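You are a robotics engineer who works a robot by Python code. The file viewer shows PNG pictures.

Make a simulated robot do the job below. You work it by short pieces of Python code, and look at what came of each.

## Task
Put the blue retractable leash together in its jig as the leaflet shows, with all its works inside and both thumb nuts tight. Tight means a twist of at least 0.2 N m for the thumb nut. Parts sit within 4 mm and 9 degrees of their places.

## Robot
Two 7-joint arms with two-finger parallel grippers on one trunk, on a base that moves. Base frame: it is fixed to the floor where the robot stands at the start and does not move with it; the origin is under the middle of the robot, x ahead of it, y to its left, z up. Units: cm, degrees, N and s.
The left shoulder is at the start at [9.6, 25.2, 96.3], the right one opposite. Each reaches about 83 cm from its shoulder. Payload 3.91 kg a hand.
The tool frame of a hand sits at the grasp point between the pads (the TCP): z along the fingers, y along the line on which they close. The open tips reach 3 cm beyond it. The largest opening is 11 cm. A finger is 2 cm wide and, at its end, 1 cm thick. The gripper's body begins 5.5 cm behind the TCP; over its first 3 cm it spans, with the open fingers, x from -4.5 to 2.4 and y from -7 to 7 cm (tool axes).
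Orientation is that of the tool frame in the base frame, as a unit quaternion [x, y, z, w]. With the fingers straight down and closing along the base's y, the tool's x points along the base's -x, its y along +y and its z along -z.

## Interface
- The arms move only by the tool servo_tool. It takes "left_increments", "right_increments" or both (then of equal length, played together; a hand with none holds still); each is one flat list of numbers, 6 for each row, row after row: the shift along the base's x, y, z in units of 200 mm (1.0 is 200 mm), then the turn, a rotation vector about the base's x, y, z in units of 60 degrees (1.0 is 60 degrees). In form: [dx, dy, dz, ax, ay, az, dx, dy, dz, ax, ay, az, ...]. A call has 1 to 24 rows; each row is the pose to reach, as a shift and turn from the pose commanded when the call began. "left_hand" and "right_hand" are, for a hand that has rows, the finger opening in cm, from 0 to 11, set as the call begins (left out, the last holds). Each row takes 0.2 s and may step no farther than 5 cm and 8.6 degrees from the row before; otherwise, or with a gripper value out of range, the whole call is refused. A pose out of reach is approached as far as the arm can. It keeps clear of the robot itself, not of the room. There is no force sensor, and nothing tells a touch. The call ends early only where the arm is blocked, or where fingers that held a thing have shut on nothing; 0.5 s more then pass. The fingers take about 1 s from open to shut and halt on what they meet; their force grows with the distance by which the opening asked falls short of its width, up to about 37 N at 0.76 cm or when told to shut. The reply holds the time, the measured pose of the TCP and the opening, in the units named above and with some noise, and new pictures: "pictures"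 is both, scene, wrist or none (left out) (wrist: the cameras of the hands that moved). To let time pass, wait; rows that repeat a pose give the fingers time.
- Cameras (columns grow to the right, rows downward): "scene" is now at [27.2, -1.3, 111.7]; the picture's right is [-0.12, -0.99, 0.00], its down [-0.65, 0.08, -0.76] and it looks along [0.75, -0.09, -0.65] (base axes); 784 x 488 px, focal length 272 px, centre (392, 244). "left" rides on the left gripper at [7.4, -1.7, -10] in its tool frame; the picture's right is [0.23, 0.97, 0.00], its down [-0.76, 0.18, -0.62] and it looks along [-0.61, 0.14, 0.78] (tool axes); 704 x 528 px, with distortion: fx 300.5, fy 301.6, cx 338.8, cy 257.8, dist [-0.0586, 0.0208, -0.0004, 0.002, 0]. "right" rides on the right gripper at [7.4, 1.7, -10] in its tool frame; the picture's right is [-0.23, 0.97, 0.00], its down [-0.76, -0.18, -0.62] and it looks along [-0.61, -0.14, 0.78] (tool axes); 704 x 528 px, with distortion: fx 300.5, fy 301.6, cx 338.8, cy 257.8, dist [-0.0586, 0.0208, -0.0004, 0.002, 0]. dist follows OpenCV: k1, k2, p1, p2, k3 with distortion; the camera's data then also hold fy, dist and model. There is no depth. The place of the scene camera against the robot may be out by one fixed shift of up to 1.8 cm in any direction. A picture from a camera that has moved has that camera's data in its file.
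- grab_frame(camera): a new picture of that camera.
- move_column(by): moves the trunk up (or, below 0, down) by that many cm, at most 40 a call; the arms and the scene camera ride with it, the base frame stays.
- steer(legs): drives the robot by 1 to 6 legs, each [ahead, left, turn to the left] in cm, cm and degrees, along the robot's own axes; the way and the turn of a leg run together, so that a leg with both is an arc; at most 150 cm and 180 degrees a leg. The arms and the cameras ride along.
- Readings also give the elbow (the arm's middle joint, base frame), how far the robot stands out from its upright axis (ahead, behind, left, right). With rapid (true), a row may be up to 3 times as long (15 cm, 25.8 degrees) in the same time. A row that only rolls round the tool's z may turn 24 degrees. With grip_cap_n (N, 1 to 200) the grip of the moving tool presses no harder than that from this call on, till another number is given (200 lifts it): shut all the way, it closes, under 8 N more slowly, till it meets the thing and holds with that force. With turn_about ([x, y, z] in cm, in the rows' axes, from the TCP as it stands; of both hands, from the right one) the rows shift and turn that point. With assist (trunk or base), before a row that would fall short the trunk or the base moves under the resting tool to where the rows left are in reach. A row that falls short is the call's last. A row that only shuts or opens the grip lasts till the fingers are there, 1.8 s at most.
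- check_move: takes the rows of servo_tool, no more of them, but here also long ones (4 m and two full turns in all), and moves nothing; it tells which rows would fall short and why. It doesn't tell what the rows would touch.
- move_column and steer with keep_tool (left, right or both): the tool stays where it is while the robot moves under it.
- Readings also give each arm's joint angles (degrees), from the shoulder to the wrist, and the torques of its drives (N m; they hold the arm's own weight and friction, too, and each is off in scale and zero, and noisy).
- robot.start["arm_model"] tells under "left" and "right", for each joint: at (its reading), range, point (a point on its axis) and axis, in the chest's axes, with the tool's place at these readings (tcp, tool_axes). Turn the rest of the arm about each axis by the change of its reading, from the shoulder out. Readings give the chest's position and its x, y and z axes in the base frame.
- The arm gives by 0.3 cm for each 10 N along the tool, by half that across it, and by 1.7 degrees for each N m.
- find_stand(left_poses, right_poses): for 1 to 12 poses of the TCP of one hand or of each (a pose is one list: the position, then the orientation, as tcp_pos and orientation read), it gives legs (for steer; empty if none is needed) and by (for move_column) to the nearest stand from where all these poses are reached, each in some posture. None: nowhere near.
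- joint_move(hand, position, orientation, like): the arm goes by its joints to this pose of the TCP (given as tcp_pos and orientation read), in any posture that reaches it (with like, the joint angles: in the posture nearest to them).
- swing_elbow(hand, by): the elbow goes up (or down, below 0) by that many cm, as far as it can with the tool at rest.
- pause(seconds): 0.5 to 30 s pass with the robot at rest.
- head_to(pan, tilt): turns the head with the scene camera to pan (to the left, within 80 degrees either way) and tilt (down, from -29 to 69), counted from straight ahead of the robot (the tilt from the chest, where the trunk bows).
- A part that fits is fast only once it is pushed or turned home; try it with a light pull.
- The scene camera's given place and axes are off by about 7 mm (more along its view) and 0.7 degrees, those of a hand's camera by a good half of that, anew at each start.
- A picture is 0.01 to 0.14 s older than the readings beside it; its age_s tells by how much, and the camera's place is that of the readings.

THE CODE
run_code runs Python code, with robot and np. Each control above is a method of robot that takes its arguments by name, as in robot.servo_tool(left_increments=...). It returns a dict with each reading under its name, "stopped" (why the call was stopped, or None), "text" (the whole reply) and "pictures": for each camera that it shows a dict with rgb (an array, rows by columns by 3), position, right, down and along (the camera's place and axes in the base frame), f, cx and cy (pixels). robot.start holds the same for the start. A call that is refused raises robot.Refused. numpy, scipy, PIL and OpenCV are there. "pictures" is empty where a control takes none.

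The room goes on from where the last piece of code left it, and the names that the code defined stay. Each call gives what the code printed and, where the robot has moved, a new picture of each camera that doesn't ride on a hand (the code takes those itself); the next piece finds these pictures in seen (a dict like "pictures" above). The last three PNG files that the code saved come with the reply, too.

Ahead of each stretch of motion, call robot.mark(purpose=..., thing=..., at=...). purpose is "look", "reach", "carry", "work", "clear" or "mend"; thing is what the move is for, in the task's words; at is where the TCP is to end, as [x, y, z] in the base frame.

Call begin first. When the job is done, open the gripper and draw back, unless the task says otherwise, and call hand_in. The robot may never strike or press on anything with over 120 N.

Request:
begin()

```text
The code runs in /workdir/runs/start0.
time_s: 0.0
left_tcp_pos: [51.67, 21.73, 110.61]
left_orientation: [0.0, 1.0, -0.001, 0.0]
left_grip_width: 11.0
left_joint angles: [167.7, 33.3, -92.8, 77.4, -59.9, 115.2, -129.9]
left_joint torques: [14.79, -2.32, 6.29, -3.11, -0.02, -0.01, -0.01]
left_elbow: [32.13, 40.87, 115.31]
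right_tcp_pos: [39.93, -16.84, 102.26]
right_orientation: [-0.001, 1.0, 0.0, 0.0]
right_grip_width: 11.01
right_joint angles: [147.2, 38.4, -65.5, 113.8, -58.6, 115.2, -94.0]
right_joint torques: [14.7, -2.41, 4.24, -2.42, 0.0, 0.09, 0.15]
right_elbow: [35.29, -43.67, 106.74]
trunk travel left (down, up): [-22.2, 29.2]
robot x, y, heading: [0.09, -0.23, -0.1]
stands out: [56.9, 32.3, 47.9, 51.1]
chest position: [7.9, -0.06, 97.41]
chest axes: [[0.791, 0.0, -0.6119], [0.0, 1.0, 0.0], [0.6119, 0.0, 0.791]]
head pan, tilt: [-7.1, 40.6]
at 0 s; pictures: scene
```

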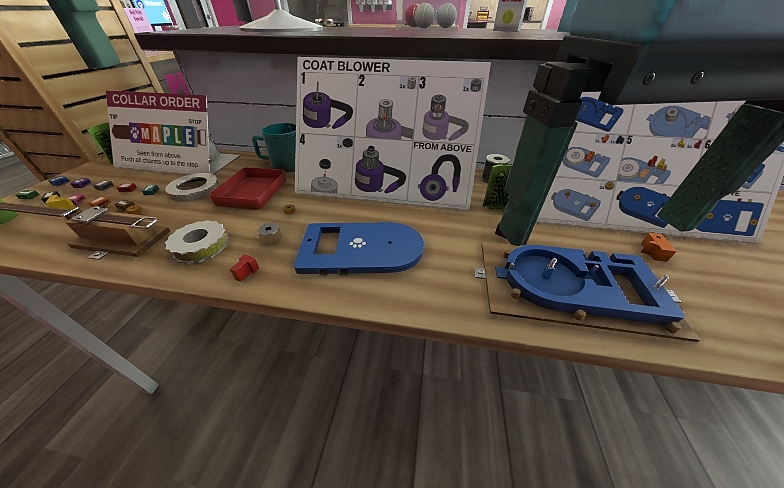

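```python
from PIL import Image
import cv2
print(robot.start.keys())
def save(p,name,scale=1,crop=None):
    im=Image.fromarray(p['rgb'])
    if crop: im=im.crop(crop)
    if scale!=1: im=im.resize((int(im.width*scale),int(im.height*scale)),Image.LANCZOS)
    im.save(name)
P={}
for c in ['scene','left','right']:
    r=robot.grab_frame(camera=c)
    p=r['pictures'][c]; P[c]=p
    print(c,{k:v for k,v in p.items() if k!='rgb'})
    save(p,c+'.png',2 if c=='scene' else 1.6)
print(r['text'])
print(robot.start['arm_model'])
```

```text
dict_keys(['stopped', 'text', 'time_s', 'left_tcp_pos', 'left_orientation', 'left_grip_width', 'left_joint angles', 'left_joint torques', 'left_elbow', 'right_tcp_pos', 'right_orientation', 'right_grip_width', 'right_joint angles', 'right_joint torques', 'right_elbow', 'trunk travel left (down, up)', 'robot x, y, heading', 'stands out', 'chest position', 'chest axes', 'head pan, tilt', 'pictures', 'arm_model'])
scene {'position': array([ 27.2,  -1.3, 111.7]), 'right': array([-0.1237, -0.9923,  0.    ]), 'down': array([-0.6453,  0.0804, -0.7597]), 'along': array([ 0.7539, -0.094 , -0.6503]), 'f': 272.1, 'cx': 392.0, 'cy': 244.0, 'age_s': 0.026}
left {'position': array([ 44.37,  20.12, 120.62]), 'right': array([-2.259e-01,  9.741e-01,  6.000e-04]), 'down': array([0.7623, 0.1764, 0.6227]), 'along': array([ 0.6065,  0.1411, -0.7824]), 'f': 300.5, 'cx': 338.8, 'cy': 257.8, 'fy': 301.6, 'dist': array([-0.0586,  0.0208, -0.0004,  0.002 ,  0.    ]), 'model': 'radial', 'age_s': 0.029}
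right {'position': array([ 32.42, -15.03, 112.24]), 'right': array([2.272e-01, 9.739e-01, 8.000e-04]), 'down': array([ 0.7614, -0.1781,  0.6234]), 'along': array([ 0.6072, -0.141 , -0.7819]), 'f': 300.5, 'cx': 338.8, 'cy': 257.8, 'fy': 301.6, 'dist': array([-0.0586,  0.0208, -0.0004,  0.002 ,  0.    ]), 'model': 'radial', 'age_s': 0.049}
taken
{'left': {'at': [167.68, 33.33, -92.76, 77.35, -59.86, 115.16, -129.9], 'range': [[-66.0, 170.0], [-23.0, 147.0], [-147.0, 147.0], [2.0, 144.0], [-164.0, 164.0], [-115.0, 115.0], [-172.0, 172.0]], 'point': [[2.0, 18.2, 0.0], [2.0, 25.2, 0.0], [3.78, 30.69, 8.15], [8.43, 40.98, 28.74], [10.8, 36.32, 37.59], [14.97, 21.82, 52.04], [18.33, 21.82, 47.69]], 'axis': [[0.0, -1.0, 0.0], [-0.977, 0.0, 0.2134], [-0.1783, -0.5494, -0.8163], [0.9702, 0.0403, -0.2391], [-0.1993, 0.694, -0.6918], [0.6065, 0.6419, 0.4692], [-0.6119, 0.0001, 0.7909]], 'slides': [False, False, False, False, False, False, False], 'tcp': [26.59, 21.82, 37.01], 'tool_axes': [[-0.7909, -0.0007, -0.6119], [-0.0005, 1.0, -0.0005], [0.6119, -0.0001, -0.7909]]}, 'right': {'at': [147.15, 38.36, -65.47, 113.76, -58.57, 115.16, -94.0], 'range': [[-66.0, 170.0], [-23.0, 147.0], [-147.0, 147.0], [2.0, 144.0], [-164.0, 164.0], [-115.0, 115.0], [-172.0, 172.0]], 'point': [[2.0, -18.2, 0.0], [2.0, -25.2, 0.0], [6.25, -31.4, 6.58], [16.03, -43.71, 24.02], [15.08, -35.68, 30.36], [10.68, -16.82, 38.19], [14.05, -16.82, 33.84]], 'axis': [[0.0, -1.0, 0.0], [0.8401, 0.0, -0.5424], [0.4253, -0.6206, 0.6587], [-0.904, -0.3256, 0.277], [-0.2103, 0.9029, 0.3748], [-0.7889, 0.0697, -0.6105], [0.612, 0.0, -0.7909]], 'slides': [False, False, False, False, False, False, False], 'tcp': [22.31, -16.82, 23.16], 'tool_axes': [[-0.7909, -0.0001, -0.612], [0.0, 1.0, -0.0001], [0.612, 0.0, -0.7909]]}}
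at 0 s; pictures: scene.png, left.png, right.png
```

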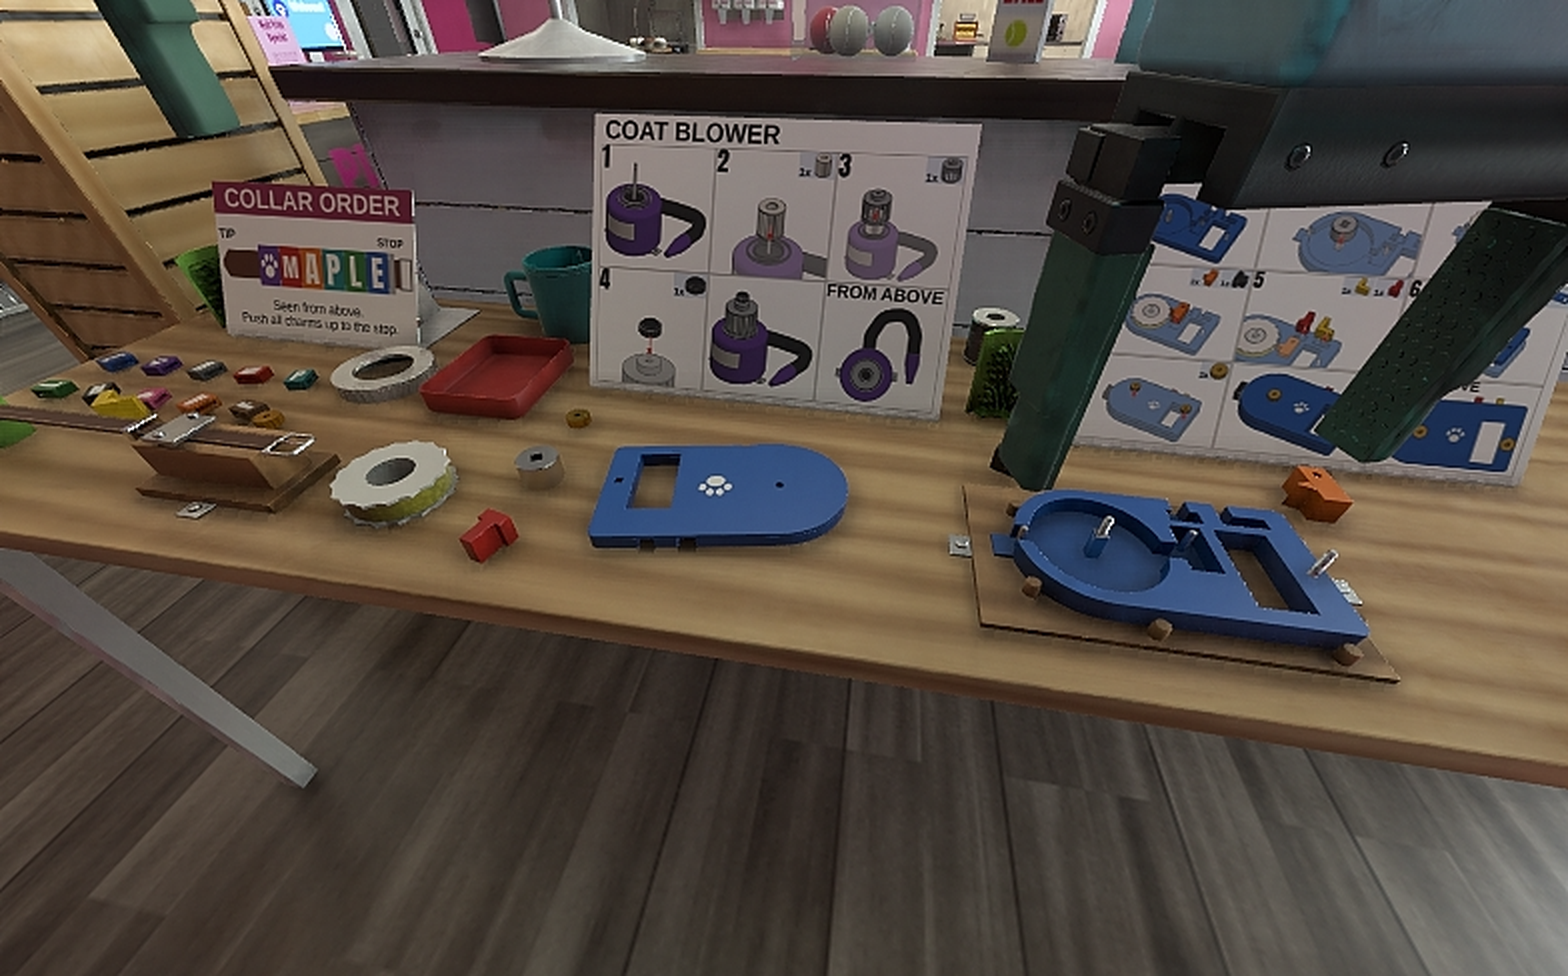

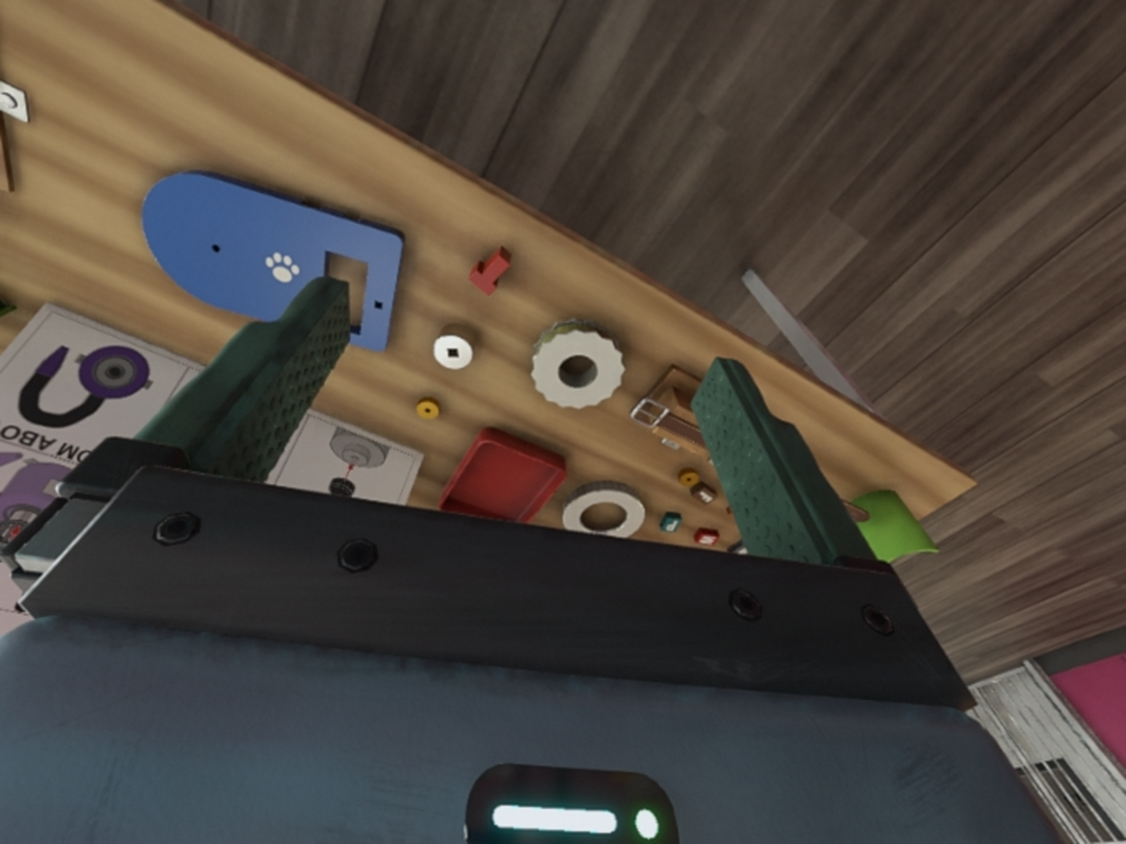

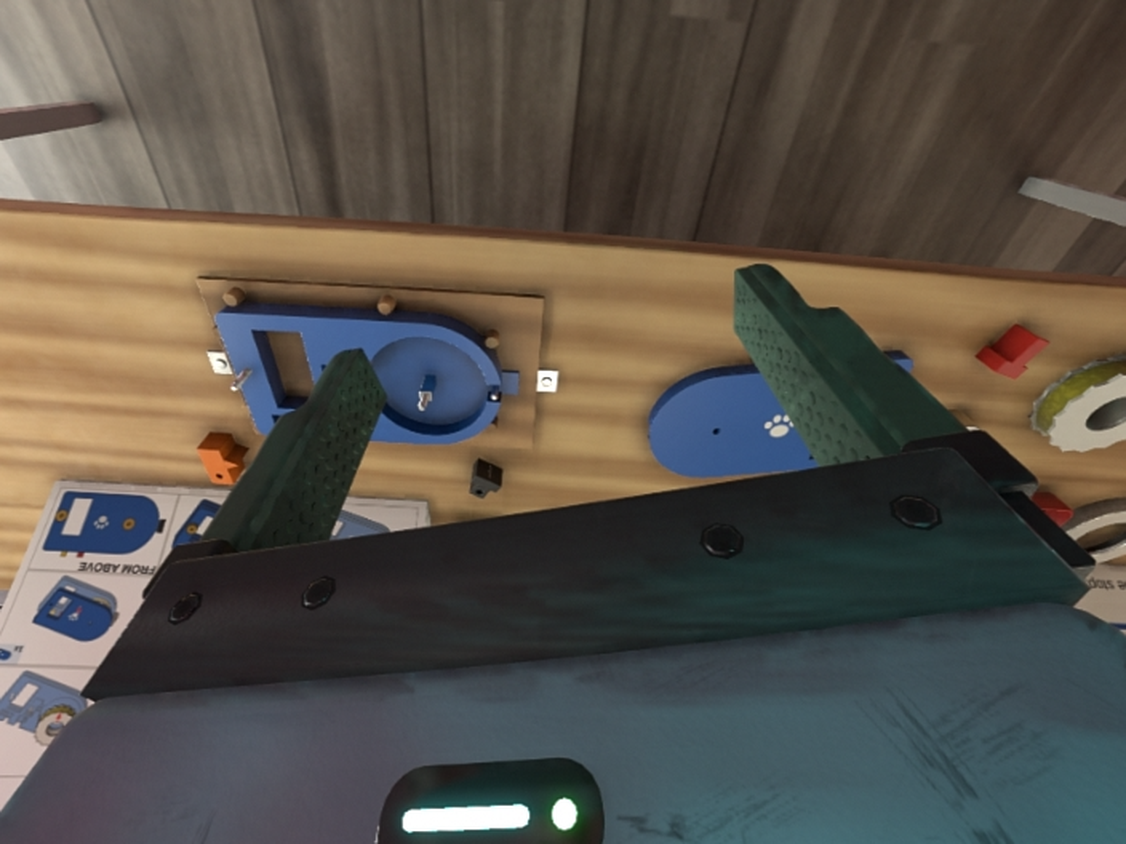

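```python
from scipy.spatial.transform import Rotation as Rot
def Kof(p):
    return np.array([[p['f'],0,p['cx']],[0,p.get('fy',p['f']),p['cy']],[0,0,1.]])
def Rof(p):
    R=np.array([p['right'],p['down'],p['along']],float).T
    U,_,Vt=np.linalg.svd(R); return U@Vt
def ray(p,u,v):
    d=p.get('dist',np.zeros(5))
    x=cv2.undistortPoints(np.array([[[u,v]]],float),Kof(p),np.array(d,float))[0,0]
    r=Rof(p)@np.array([x[0],x[1],1.]); return np.array(p['position'],float),r/np.linalg.norm(r)
def onz(p,u,v,z):
    o,r=ray(p,u,v); return o+r*(z-o[2])/r[2]
def tri(obs):
    A=np.zeros((3,3));b=np.zeros(3)
    rs=[ray(*o) for o in obs]
    for o,r in rs:
        M=np.eye(3)-np.outer(r,r);A+=M;b+=M@o
    X=np.linalg.solve(A,b)
    return X,[round(float(np.linalg.norm(np.cross(X-o,r))),2) for o,r in rs]
def proj(p,X):
    X=np.atleast_2d(np.array(X,float)); Xc=(X-p['position'])@Rof(p)
    uv,_=cv2.projectPoints(Xc,np.zeros(3),np.zeros(3),Kof(p),np.array(p.get('dist',np.zeros(5)),float))
    return uv[:,0]
np.set_printoptions(precision=2,suppress=True)
S,L,R_=P['scene'],P['left'],P['right']
print('lid hole',tri([(S,780/2,484/2),(L,216/1.6,248/1.6),(R_,716/1.6,431/1.6)]))
print('lid hole2',tri([(S,619/2,481/2),(L,378/1.6,305/1.6)]))
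print('spring',tri([(S,536/2,456/2),(L,453/1.6,352/1.6)]))
print('nut',tri([(S,578/2,414/2),(L,428/1.6,410/1.6)]))
print('nut2',tri([(S,268/2,415/2),(L,689/1.6,479/1.6)]))
print('jig screw',tri([(S,960/2,544/2),(R_,547/1.6,380/1.6)]))
print('post',tri([(S,1109/2,520/2),(R_,423/1.6,405/1.6)]))
print('jig corner',tri([(S,980/2,624/2),(R_,543/1.6,297/1.6)]))
print('jig corner',tri([(S,1399/2,679/2),(R_,198/1.6,277/1.6)]))
print('leaflet corner',tri([(S,1519/2,484/2),(R_,56/1.6,482/1.6)]))
save(S,'a.png',5,(530,80,784,260))
save(S,'b.png',5,(0,150,310,300))
save(L,'c.png',5,(240,130,480,360))
```

```text
lid hole (array([65.43, -5.62, 78.33]), [0.71, 0.22, 0.6])
lid hole2 (array([67.7 ,  9.33, 79.03]), [0.25, 0.25])
spring (array([70.34, 16.99, 80.61]), [0.33, 0.33])
nut (array([79.37, 14.96, 79.22]), [0.43, 0.43])
nut2 (array([82.08, 47.01, 80.09]), [0.31, 0.31])
jig screw (array([ 55.6 , -19.65,  78.97]), [0.57, 0.57])
post (array([ 52.18, -28.48,  84.02]), [0.51, 0.51])
jig corner (array([ 48.17, -18.32,  78.76]), [0.48, 0.48])
jig corner (array([ 39.77, -40.93,  81.24]), [0.36, 0.36])
leaflet corner (array([ 53.69, -66.79,  82.4 ]), [0.47, 0.47])
at 0 s; pictures: a.png, b.png, c.png
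```

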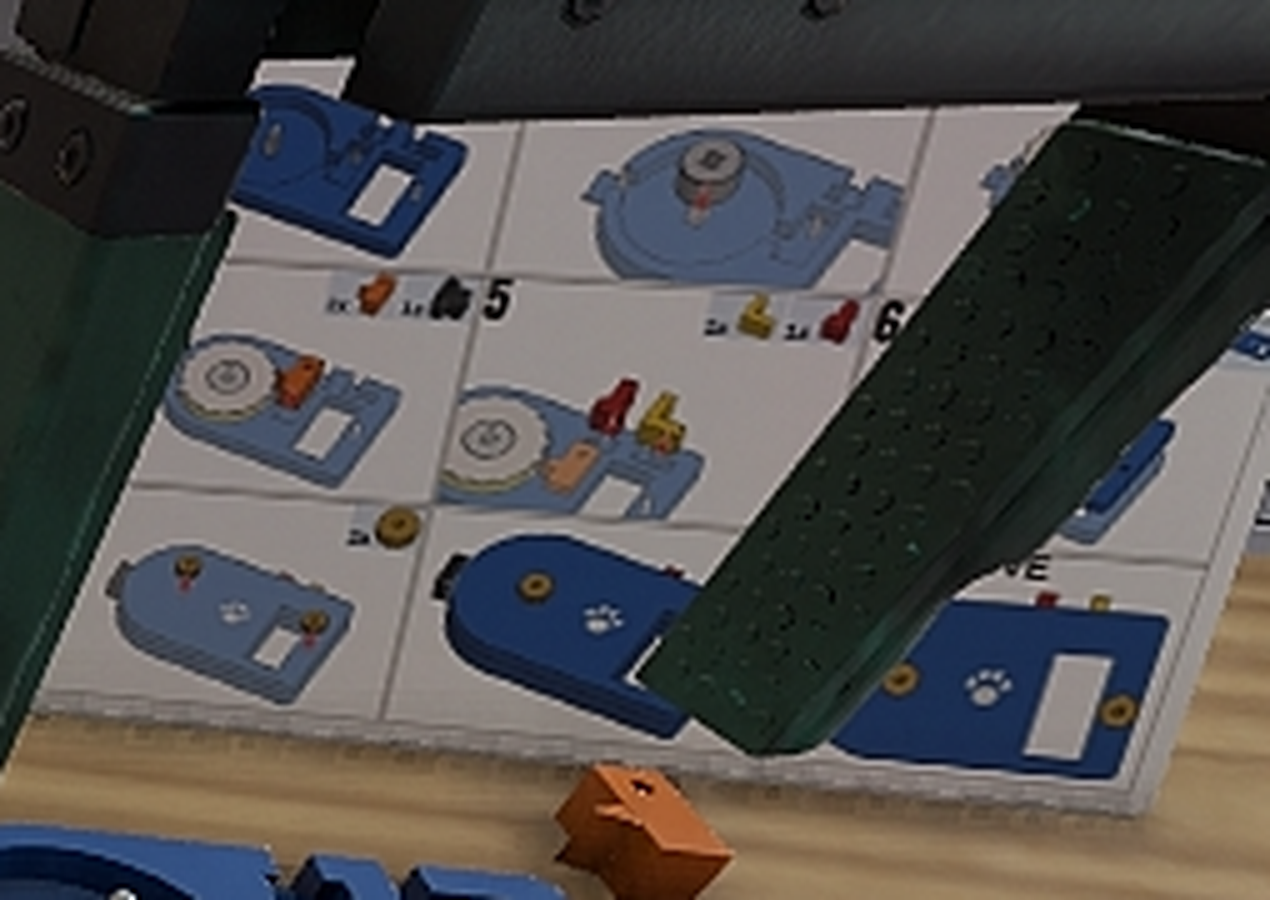

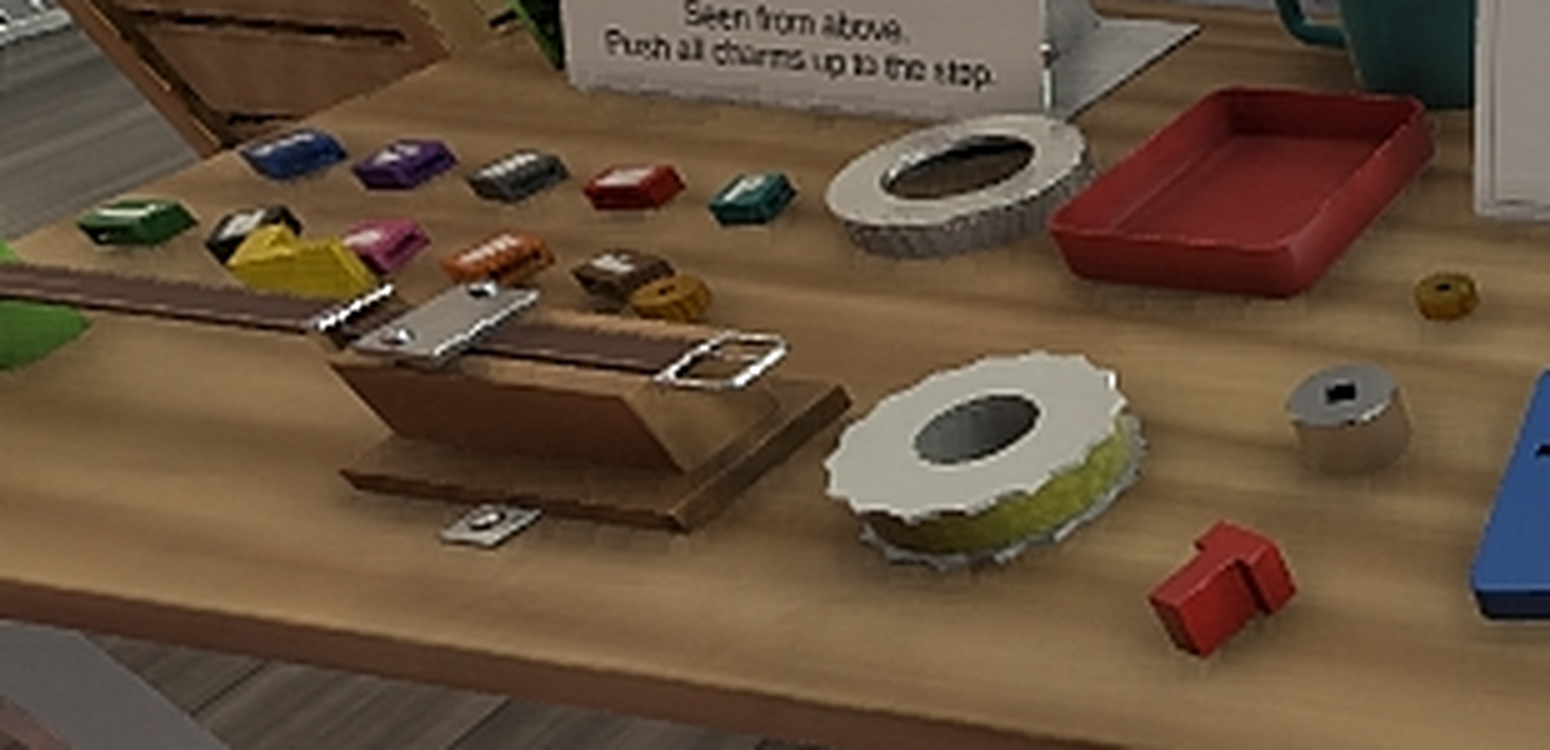

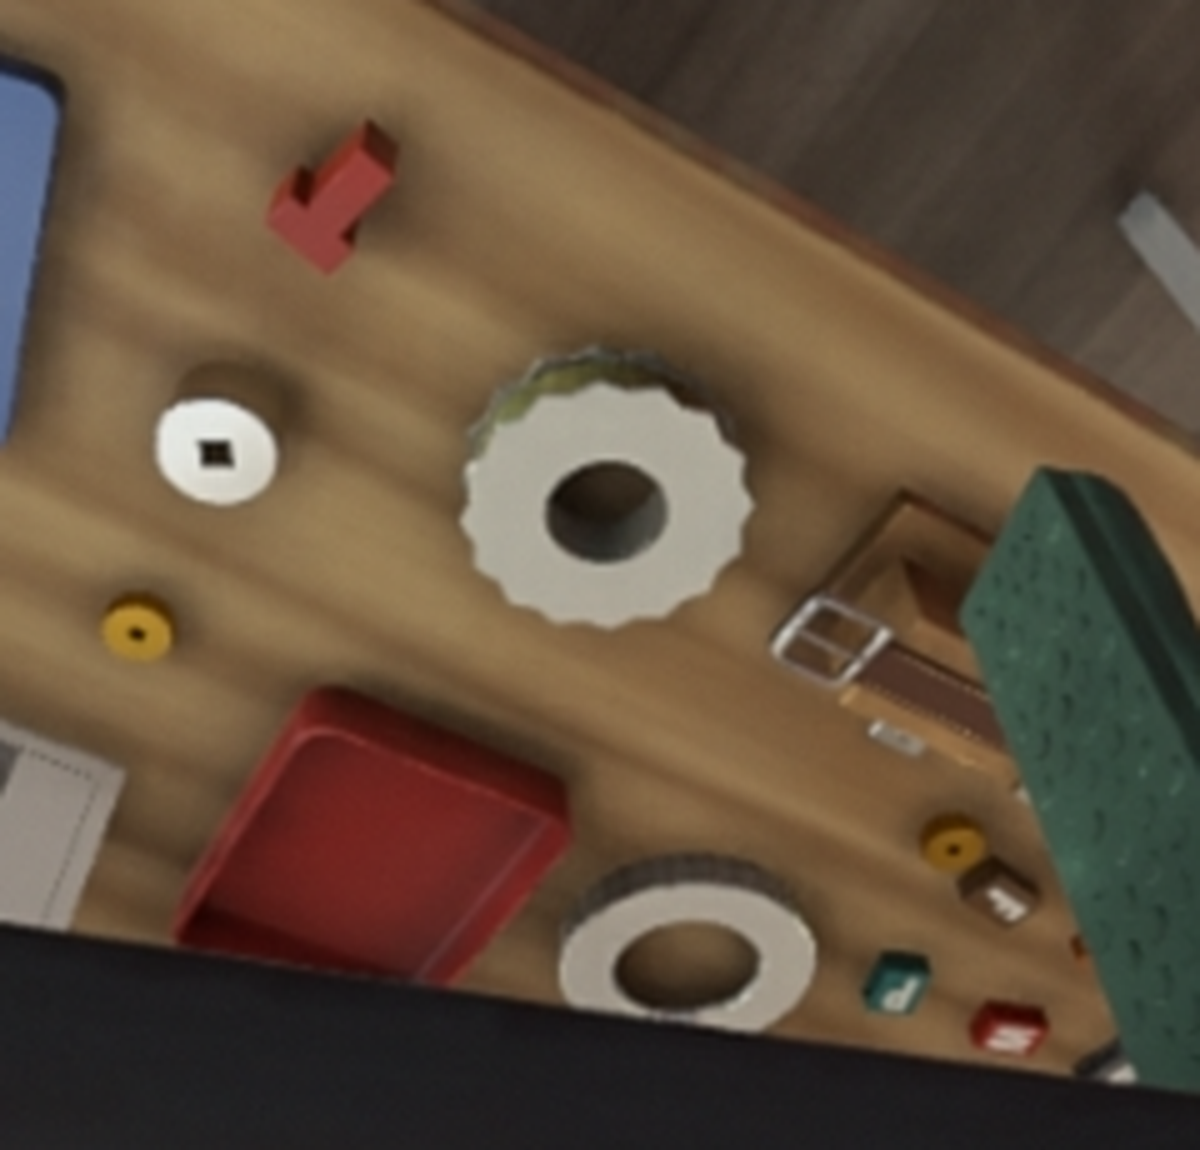

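```python
from PIL import ImageDraw
ZT=78.0
for p,pts in [(S,[(0,548/2-3),(1568/2,762/2)]),(R_,[(0,207/1.6),(1126/1.6,285/1.6)]),(L,[(165/1.6,0),(974/1.6,484/1.6)])]:
    a,b=[onz(p,*q,ZT) for q in pts]; d=b-a
    print(a,b,np.degrees(np.arctan2(d[1],d[0]))%180-90)
def ortho(p,z,xr,yr,s=10,grid=5,name=None):
    # picture up = +x, picture left = +y
    W=int((yr[1]-yr[0])*s);H=int((xr[1]-xr[0])*s)
    jj,ii=np.meshgrid(np.arange(W),np.arange(H))
    X=np.stack([xr[1]-ii/s,yr[1]-jj/s,np.full(ii.shape,z,float)],-1).reshape(-1,3)
    uv=fproj(p,X).reshape(H,W,2).astype(np.float32)
    im=cv2.remap(p['rgb'],uv[...,0],uv[...,1],cv2.INTER_CUBIC)
    im=Image.fromarray(im);d=ImageDraw.Draw(im,'RGBA')
    if grid:
        for x in np.arange(np.ceil(xr[0]/grid)*grid,xr[1],grid):
            d.line([(0,(xr[1]-x)*s),(W,(xr[1]-x)*s)],fill=(255,255,255,70));d.text((2,(xr[1]-x)*s),'%g'%x,fill=(255,255,0,255))
        for y in np.arange(np.ceil(yr[0]/grid)*grid,yr[1],grid):
            d.line([((yr[1]-y)*s,0),((yr[1]-y)*s,H)],fill=(255,255,255,70));d.text(((yr[1]-y)*s+2,2),'%g'%y,fill=(255,255,0,255))
    if name: im.save(name)
    return im
def fproj(p,X):
    X=np.atleast_2d(np.array(X,float)); Xc=(X-p['position'])@Rof(p)
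    z=np.maximum(Xc[:,2],1e-3);x=Xc[:,0]/z;y=Xc[:,1]/z
    k1,k2,p1,p2,k3=p.get('dist',np.zeros(5));r2=np.minimum(x*x+y*y,50);f=1+k1*r2+k2*r2**2+k3*r2**3
    xd=x*f+2*p1*x*y+p2*(r2+2*x*x);yd=y*f+p1*(r2+2*y*y)+2*p2*x*y
    return np.stack([p['f']*xd+p['cx'],p.get('fy',p['f'])*yd+p['cy']],-1)
ortho(S,ZT+1,(30,105),(-70,85),9,5,'a.png')
ortho(R_,ZT+2.5,(35,70),(-55,-10),28,5,'b.png')
ortho(L,ZT+1,(45,100),(-20,70),14,5,'c.png')
print(robot.start['text'])
```

```text
[67.51 61.09 78.  ] [ 35.38 -49.7   78.  ] -16.171477586207715
[ 32.4  -54.25  78.  ] [57.06 25.64 78.  ] -17.154050710491376
[47.92 -5.93 78.  ] [76.31 86.59 78.  ] -17.05744182292281
time_s: 0.0
left_tcp_pos: [51.67, 21.73, 110.61]
left_orientation: [0.0, 1.0, -0.001, 0.0]
left_grip_width: 11.0
left_joint angles: [167.7, 33.3, -92.8, 77.4, -59.9, 115.2, -129.9]
left_joint torques: [14.79, -2.32, 6.29, -3.11, -0.02, -0.01, -0.01]
left_elbow: [32.13, 40.87, 115.31]
right_tcp_pos: [39.93, -16.84, 102.26]
right_orientation: [-0.001, 1.0, 0.0, 0.0]
right_grip_width: 11.01
right_joint angles: [147.2, 38.4, -65.5, 113.8, -58.6, 115.2, -94.0]
right_joint torques: [14.7, -2.41, 4.24, -2.42, 0.0, 0.09, 0.15]
right_elbow: [35.29, -43.67, 106.74]
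trunk travel left (down, up): [-22.2, 29.2]
robot x, y, heading: [0.09, -0.23, -0.1]
stands out: [56.9, 32.3, 47.9, 51.1]
chest position: [7.9, -0.06, 97.41]
chest axes: [[0.791, 0.0, -0.6119], [0.0, 1.0, 0.0], [0.6119, 0.0, 0.791]]
head pan, tilt: [-7.1, 40.6]
at 0 s; pictures: a.png, b.png, c.png
```

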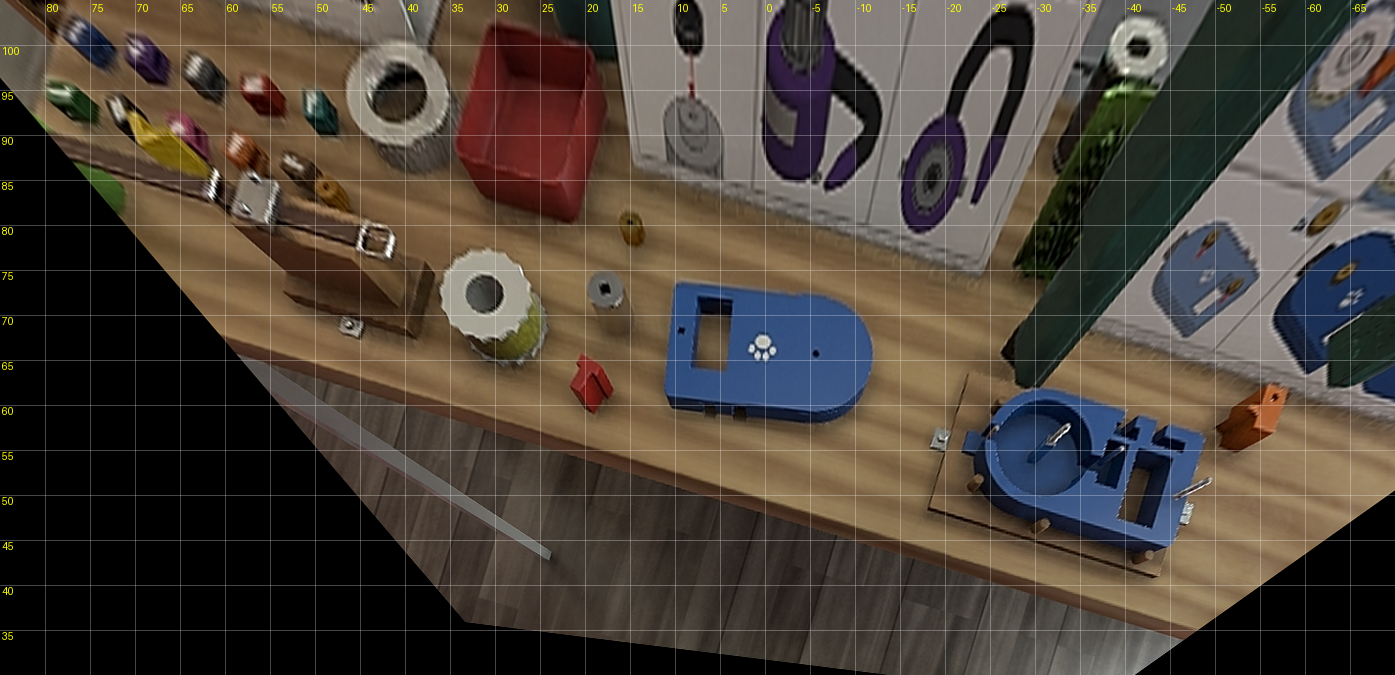

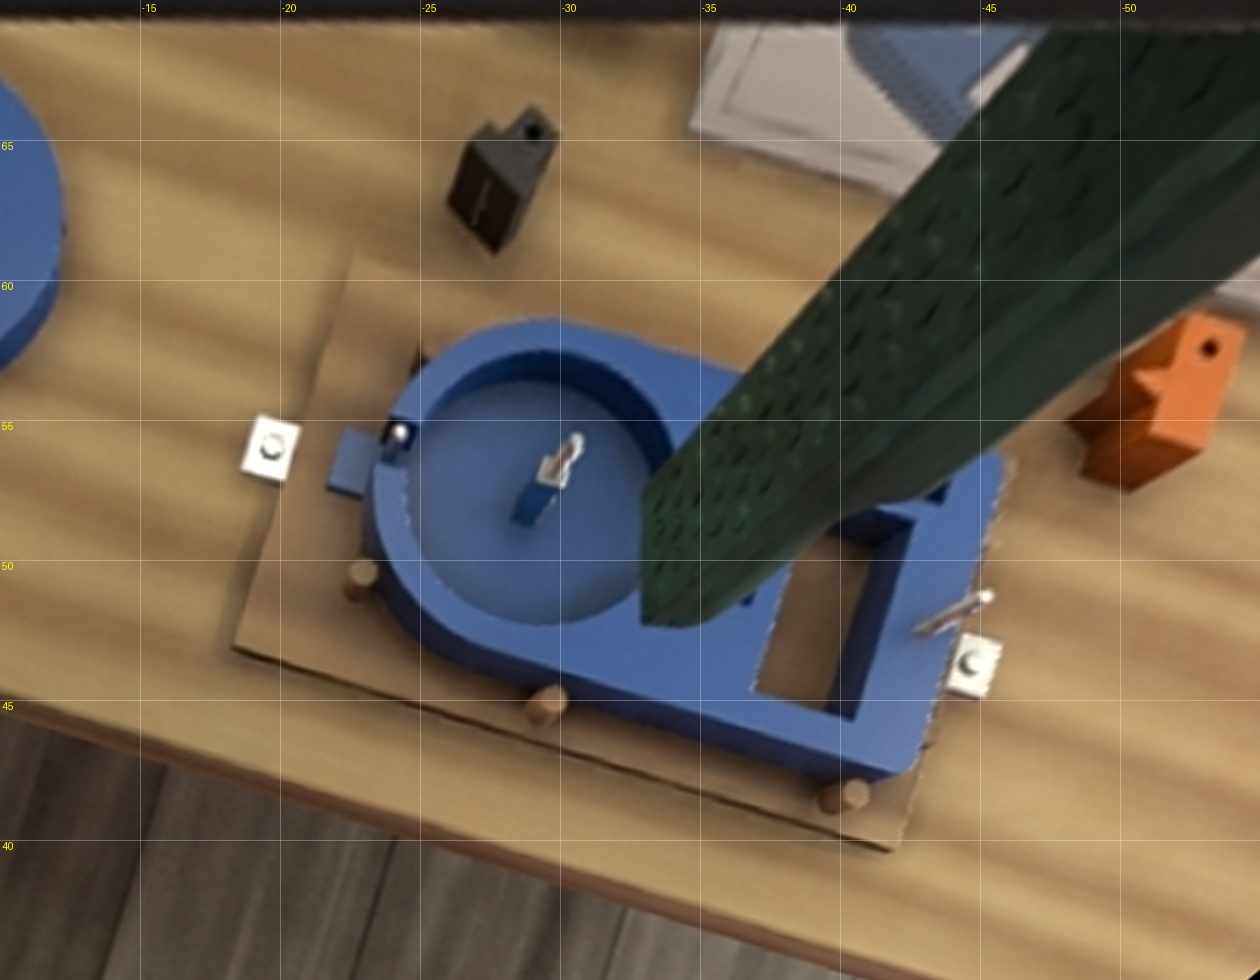

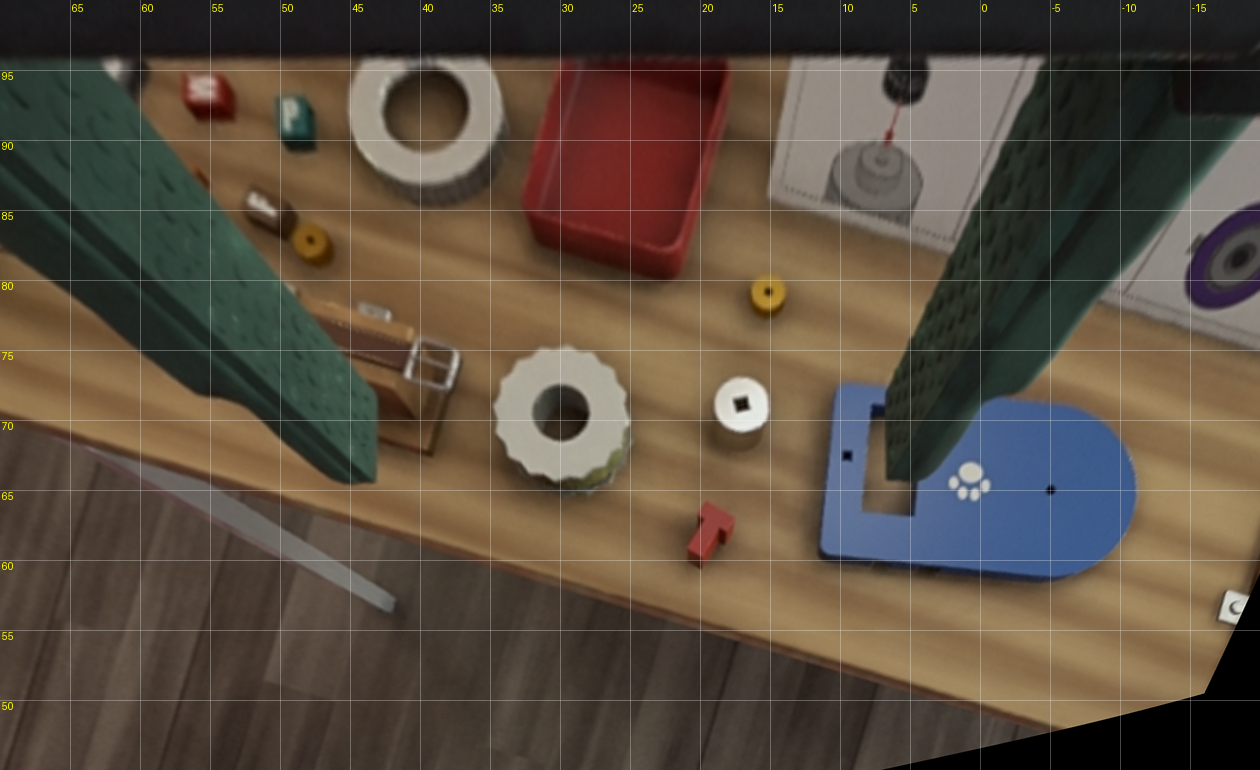

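```python
TA=np.radians(-17.0)
EV=np.array([np.cos(TA),np.sin(TA),0]);EU=np.array([-np.sin(TA),np.cos(TA),0]);EZ=np.array([0,0,1.])
def T2B(v,u,z): return v*EV+u*EU+z*EZ
def B2T(X): X=np.array(X,float); return np.array([X@EV,X@EU,X[2]])
R0=Rot.from_quat([0,1,0,0])
def ori(yaw,tilt=0,roll=0):
    # yaw: heading of the tool's -x; tilt: fingers lean forward (along the heading)
    return Rot.from_euler('z',yaw,degrees=True)*Rot.from_euler('y',-tilt,degrees=True)*Rot.from_euler('x',roll,degrees=True)*R0
def pose(X,Rr): return [float(a) for a in X]+[float(a) for a in Rr.as_quat()]
r=robot.grab_frame(camera='right');print(r.keys())
for i in range(5):
    p=robot.grab_frame(camera='right')['pictures']['right'];print(p['position'],p['along']*100)
print(B2T(onz(S,1519/2,486/2,77.5)),B2T(onz(R_,428/1.6,502/1.6,77.5)),B2T(onz(R_,56/1.6,482/1.6,77.5)))
print('coat',B2T(onz(S,590/2,386/2,77.5)),B2T(onz(S,941/2,420/2,77.5)))
lp=[pose([70,17,81],ori(-17)),pose([69,29.5,81],ori(-17)),pose([79,15,81],ori(-17)),pose([51.5,-28.5,83],ori(-17)),pose([47,-42.5,85],ori(-17)),pose([54,-40,90],ori(-17))]
print(robot.find_stand(left_poses=lp,right_poses=[pose([55,-50,81],ori(-17)),pose([64,-28,81],ori(-17))]))
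print(robot.find_stand(left_poses=lp+[pose([82.5,47.7,81],ori(-17))]))
print(robot.find_stand(left_poses=[pose([86,64,81],ori(-17)),pose([82.5,47.7,81],ori(-17))]))
```

```text
dict_keys(['stopped', 'text', 'taken', 'pictures'])
[ 32.42 -15.03 112.24] [ 60.72 -14.1  -78.19]
[ 32.42 -15.03 112.24] [ 60.72 -14.1  -78.19]
[ 32.42 -15.03 112.24] [ 60.72 -14.1  -78.19]
[ 32.42 -15.03 112.24] [ 60.72 -14.1  -78.19]
[ 32.42 -15.03 112.24] [ 60.72 -14.1  -78.19]
[ 78.31 -56.66  77.5 ] [ 76.3 -14.6  77.5] [ 76.34 -55.71  77.5 ]
coat [80.75 40.56 77.5 ] [80.46 -1.89 77.5 ]
{'stopped': None, 'text': 'legs: [[22.5, -30.0, 0.0]]\nby: 10.0', 'legs': [[22.5, -30.0, 0.0]], 'by': 10.0, 'pictures': {}}
{'stopped': None, 'text': 'legs: [[30.0, -15.0, 0.0], [0.0, 0.0, -30.0]]\nby: 10.0', 'legs': [[30.0, -15.0, 0.0], [0.0, 0.0, -30.0]], 'by': 10.0, 'pictures': {}}
{'stopped': None, 'text': 'legs: [[30.0, 22.5, 0.0]]\nby: 0.0', 'legs': [[30.0, 22.5, 0.0]], 'by': 0.0, 'pictures': {}}
at 0 s; pictures: scene
```

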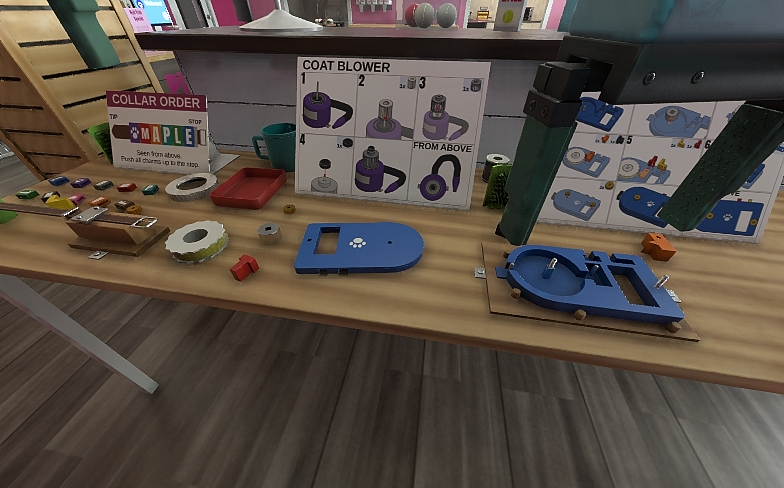

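```python
from scipy.optimize import least_squares
AM=robot.start['arm_model']
def rodr(a,t):
    a=np.array(a,float);a/=np.linalg.norm(a);K=np.array([[0,-a[2],a[1]],[a[2],0,-a[0]],[-a[1],a[0],0]])
    return np.eye(3)+np.sin(t)*K+(1-np.cos(t))*K@K
def fk(h,q,allp=False):
    m=AM[h];Rr=np.eye(3);t=np.zeros(3);pts=[]
    for i in range(7):
        pt=np.array(m['point'][i]);pts.append(Rr@pt+t)
        Ri=rodr(m['axis'][i],np.radians(q[i]-m['at'][i]))
        t=Rr@(pt-Ri@pt)+t;Rr=Rr@Ri
    X=Rr@np.array(m['tcp'])+t;A=Rr@np.array(m['tool_axes']).T
    return (X,A,pts) if allp else (X,A)
def chest_of(b,c,head=-17,cx=7.85,cz=97.41,pitch=37.73):
    Rz=Rot.from_euler('z',head,degrees=True).as_matrix()
    return T2B(b,c,0)+Rz@np.array([cx,0,cz]),Rz@Rot.from_euler('y',pitch,degrees=True).as_matrix()
def ik(h,ch,X,Rr,q0=None,n=4,wc=0.002):
    m=AM[h];rg=np.array(m['range']);Xl=ch[1].T@(np.array(X)-ch[0]);Al=ch[1].T@Rr.as_matrix()
    mid=rg.mean(1);half=(rg[:,1]-rg[:,0])/2
    def f(q):
        x,A=fk(h,q);return np.r_[x-Xl,20*Rot.from_matrix(A@Al.T).as_rotvec(),0.15*((q-mid)/half)**5]
    best=None;rs=np.random.RandomState(0)
    for k in range(n):
        s=np.array(q0 if q0 is not None else m['at'],float)
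        if k: s=s+rs.randn(7)*25; s[6]=rs.uniform(-170,170)
        s=np.clip(s,rg[:,0]+1,rg[:,1]-1)
        r=least_squares(f,s,bounds=(rg[:,0],rg[:,1]),max_nfev=60)
        e=np.linalg.norm(r.fun[:6])
        if best is None or r.cost<best[2]: best=(r.x,e,r.cost)
        if e<0.05:break
    return best[0],best[1]
ch=chest_of(0,0,0)
x,A=fk('left',robot.start['left_joint angles']);print(ch[0]+ch[1]@x,ch[1]@A)
tg={'spring':(62,36.7,81),'reel':(57.4,48.4,81),'red':(53.6,36.6,81),'nut1':(71,37.4,81),'nut2':(65,69.7,81),'yellow':(63.5,86,81),'post':(57.6,-12.2,86),'stud':(57.3,-27,86),'pock':(62,-23,86)}
for b,c in [(14,-6),(18,-4),(22,0)]:
    ch=chest_of(b,c);print(b,c)
    for k,t in tg.items():
        q,e=ik('left',ch,T2B(*t),ori(-17 if t[1]>0 else -50),n=2);print('  ',k,np.round(q),round(e,2))
```

```text
[ 51.52  21.81 110.39] [[-1. -0. -0.]
 [-0.  1.  0.]
 [ 0.  0. -1.]]
14 -6
   spring [ 133.   76.  -90.  108.  -87.   95. -147.] 0.0
   reel [ 115.   89.  -70.  102.  -89.   97. -167.] 0.0
   red [ 117.   88.  -72.  125.  -86.   96. -143.] 0.0
   nut1 [ 136.   62.  -95.   86.  -86.   93. -156.] 0.0
   nut2 [134.  56. -96.  11. -89.  91. 135.] 0.9
   yellow [133.  64. -95.  11. -91.  73. 127.] 10.0
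   post [ 142.    4.  -90.   96.  -75.   89. -121.] 0.0
   stud [ 142.  -23.  -90.   62.  -75.   91. -128.] 0.05
   pock [ 142.  -17.  -91.   62.  -76.   91. -134.] 0.0
18 -4
   spring [ 131.   80.  -87.  118.  -86.   95. -141.] 0.0
   reel [  75.   99.  -37.  112.  -83.   88. -163.] 0.0
   red [  55.  103.  -16.  134.  -80.   83. -140.] 0.01
   nut1 [ 135.   67.  -93.   98.  -87.   93. -149.] 0.0
   nut2 [134.  74. -91.  45. -92.  95. 151.] 0.0
   yellow [134.  66. -94.  11. -93.  79. 125.] 7.26
   post [ 143.    1.  -89.  100.  -75.   89. -114.] 0.0
   stud [ 144.  -23.  -90.   70.  -74.   87. -120.] 1.17
   pock [ 142.  -19.  -90.   67.  -75.   91. -127.] 0.0
22 0
   spring [ 130.   81.  -85.  129.  -85.   95. -131.] 0.0
   reel [  79.  106.  -43.  125.  -80.   83. -157.] 0.0
   red [  67.   99.  -23.  144.  -80.   87. -130.] 0.28
   nut1 [ 135.   69.  -92.  110.  -86.   93. -139.] 0.0
   nut2 [124.  86. -79.  70. -93.  97. 164.] 0.0
   yellow [ 136.   67. -100.   11.  -88.   86.  123.] 3.31
   post [ 143.   -7.  -87.   98.  -75.   88. -108.] 0.0
   stud [ 146.  -23.  -90.   76.  -73.   79. -114.] 4.1
   pock [ 144.  -23.  -90.   68.  -74.   87. -122.] 1.2
at 0 s; pictures: none, as the robot has not moved
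```

```python
cur={'left':(np.array(robot.start['left_tcp_pos']),R0),'right':(np.array(robot.start['right_tcp_pos']),R0)}
def rel(b,c,t,yaw,head=-17):
    Rz=Rot.from_euler('z',-head,degrees=True)
    return Rz.apply(T2B(*t)-T2B(b,c,0)),Rz*ori(yaw)
def rows_of(h,poses):
    X0,Ra=cur[h];out=[]
    for X,Rr in poses: out+=list((np.array(X)-X0)/20)+list((Rr*Ra.inv()).as_rotvec(degrees=True)/60)
    return [float(a) for a in out]
for b,c in [(14,-12),(18,-6),(20,-18)]:
    print('==',b,c)
    ps=[rel(b,c,tg['reel'],20),rel(b,c,tg['nut1'],0),rel(b,c,tg['post'],-50),rel(b,c,tg['pock'],-50),rel(b,c,tg['stud'],-50)]
    print(robot.check_move(left_increments=rows_of('left',ps))['text'])
    print(robot.find_stand(left_poses=[pose(*p) for p in ps])['text'])
```

```text
== 14 -12
left hand would fall short: row 5 (row 5: the arm would meet the other arm; short by 3.1 cm and 0.0 degrees; the last pose is in reach with the trunk moved by 5.0 cm; with assist the robot looks for a place from which the rows are in reach)
legs: [[0.0, 0.0, -15.0]]
by: 0.0
== 18 -6
left hand would fall short: row 3, 4, 5 (row 3: the arm would meet the other arm; short by 0.4 cm and 0.0 degrees; no clear posture reaches the last pose from here; it does with the base -7.1 cm ahead and -7.1 to the left and the trunk moved by 15.0; with assist the robot looks for a place from which the rows are in reach)
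legs: [[0.0, 0.0, -15.0]]
by: 10.0
== 20 -18
left hand would fall short: row 5 (row 5: the arm would meet the other arm; short by 4.9 cm and 0.0 degrees; the last pose is in reach with the trunk moved by -10.0 cm; with assist the robot looks for a place from which the rows are in reach)
legs: [[0.0, 0.0, -15.0]]
by: 0.0
at 0 s; pictures: scene
```

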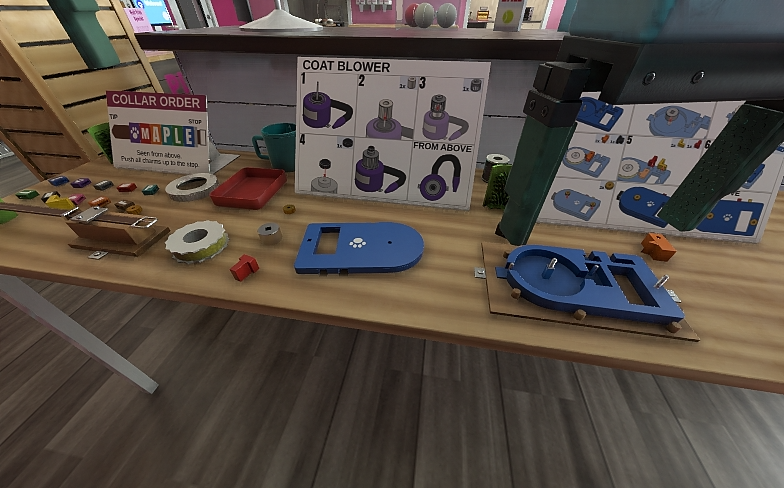

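```python
LOG=[]
def show(r):
    print('stopped:',r['stopped'])
    for k in ['time_s','left_tcp_pos','left_orientation','left_grip_width','left_joint angles','left_elbow','right_tcp_pos','right_orientation','right_grip_width','right_joint angles','right_elbow','robot x, y, heading','chest position']:
        if k in r: print(' ',k,r[k])
def grab(c,n=4):
    ps=[robot.grab_frame(camera=c)['pictures'][c] for i in range(n)]
    p=dict(ps[-1]);p['rgbf']=np.mean([q['rgb'].astype(np.float32) for q in ps],0);p['rgb']=np.clip(p['rgbf']+.5,0,255).astype(np.uint8)
    p['cam']=c
    return p
V={'S0':grab('scene'),'L0':grab('left'),'R0':grab('right')}
robot.mark(purpose='reach',thing='leash jig and its parts',at=[float(a) for a in T2B(67.7,5.7,110.6)])
r=robot.steer(legs=[[13.5,-18.2,-17]]);last=r;LOG.append(r)
print(r['text'])
V['S1']=grab('scene');V['L1']=grab('left');V['R1']=grab('right')
save(V['S1'],'a.png',2);save(V['L1'],'b.png',1.6);save(V['R1'],'c.png',1.6)
```

```text
time_s: 2.5
left_tcp_pos: [66.24, -14.2, 110.61]
left_orientation: [0.148, 0.989, 0.001, 0.0]
left_grip_width: 11.0
left_joint angles: [167.7, 33.3, -92.8, 77.4, -59.9, 115.2, -129.9]
left_joint torques: [14.61, -2.55, 6.31, -3.31, -0.01, 0.02, -0.02]
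left_elbow: [53.27, 9.94, 115.24]
right_tcp_pos: [43.5, -47.69, 102.22]
right_orientation: [0.148, 0.989, 0.0, 0.0]
right_grip_width: 11.01
right_joint angles: [147.2, 38.4, -65.5, 113.8, -58.6, 115.2, -94.0]
right_joint torques: [14.78, -2.69, 4.22, -2.74, 0.0, 0.1, 0.14]
right_elbow: [31.44, -72.02, 106.72]
trunk travel left (down, up): [-22.2, 29.2]
robot x, y, heading: [10.39, -20.09, -17.2]
stands out: [56.9, 32.3, 47.9, 51.1]
chest position: [18.14, -22.3, 97.6]
chest axes: [[0.756, -0.2321, -0.612], [0.2936, 0.9559, 0.0003], [0.585, -0.1799, 0.7909]]
head pan, tilt: [-7.1, 40.6]
at 3 s; pictures: scene, a.png, b.png, c.png
```

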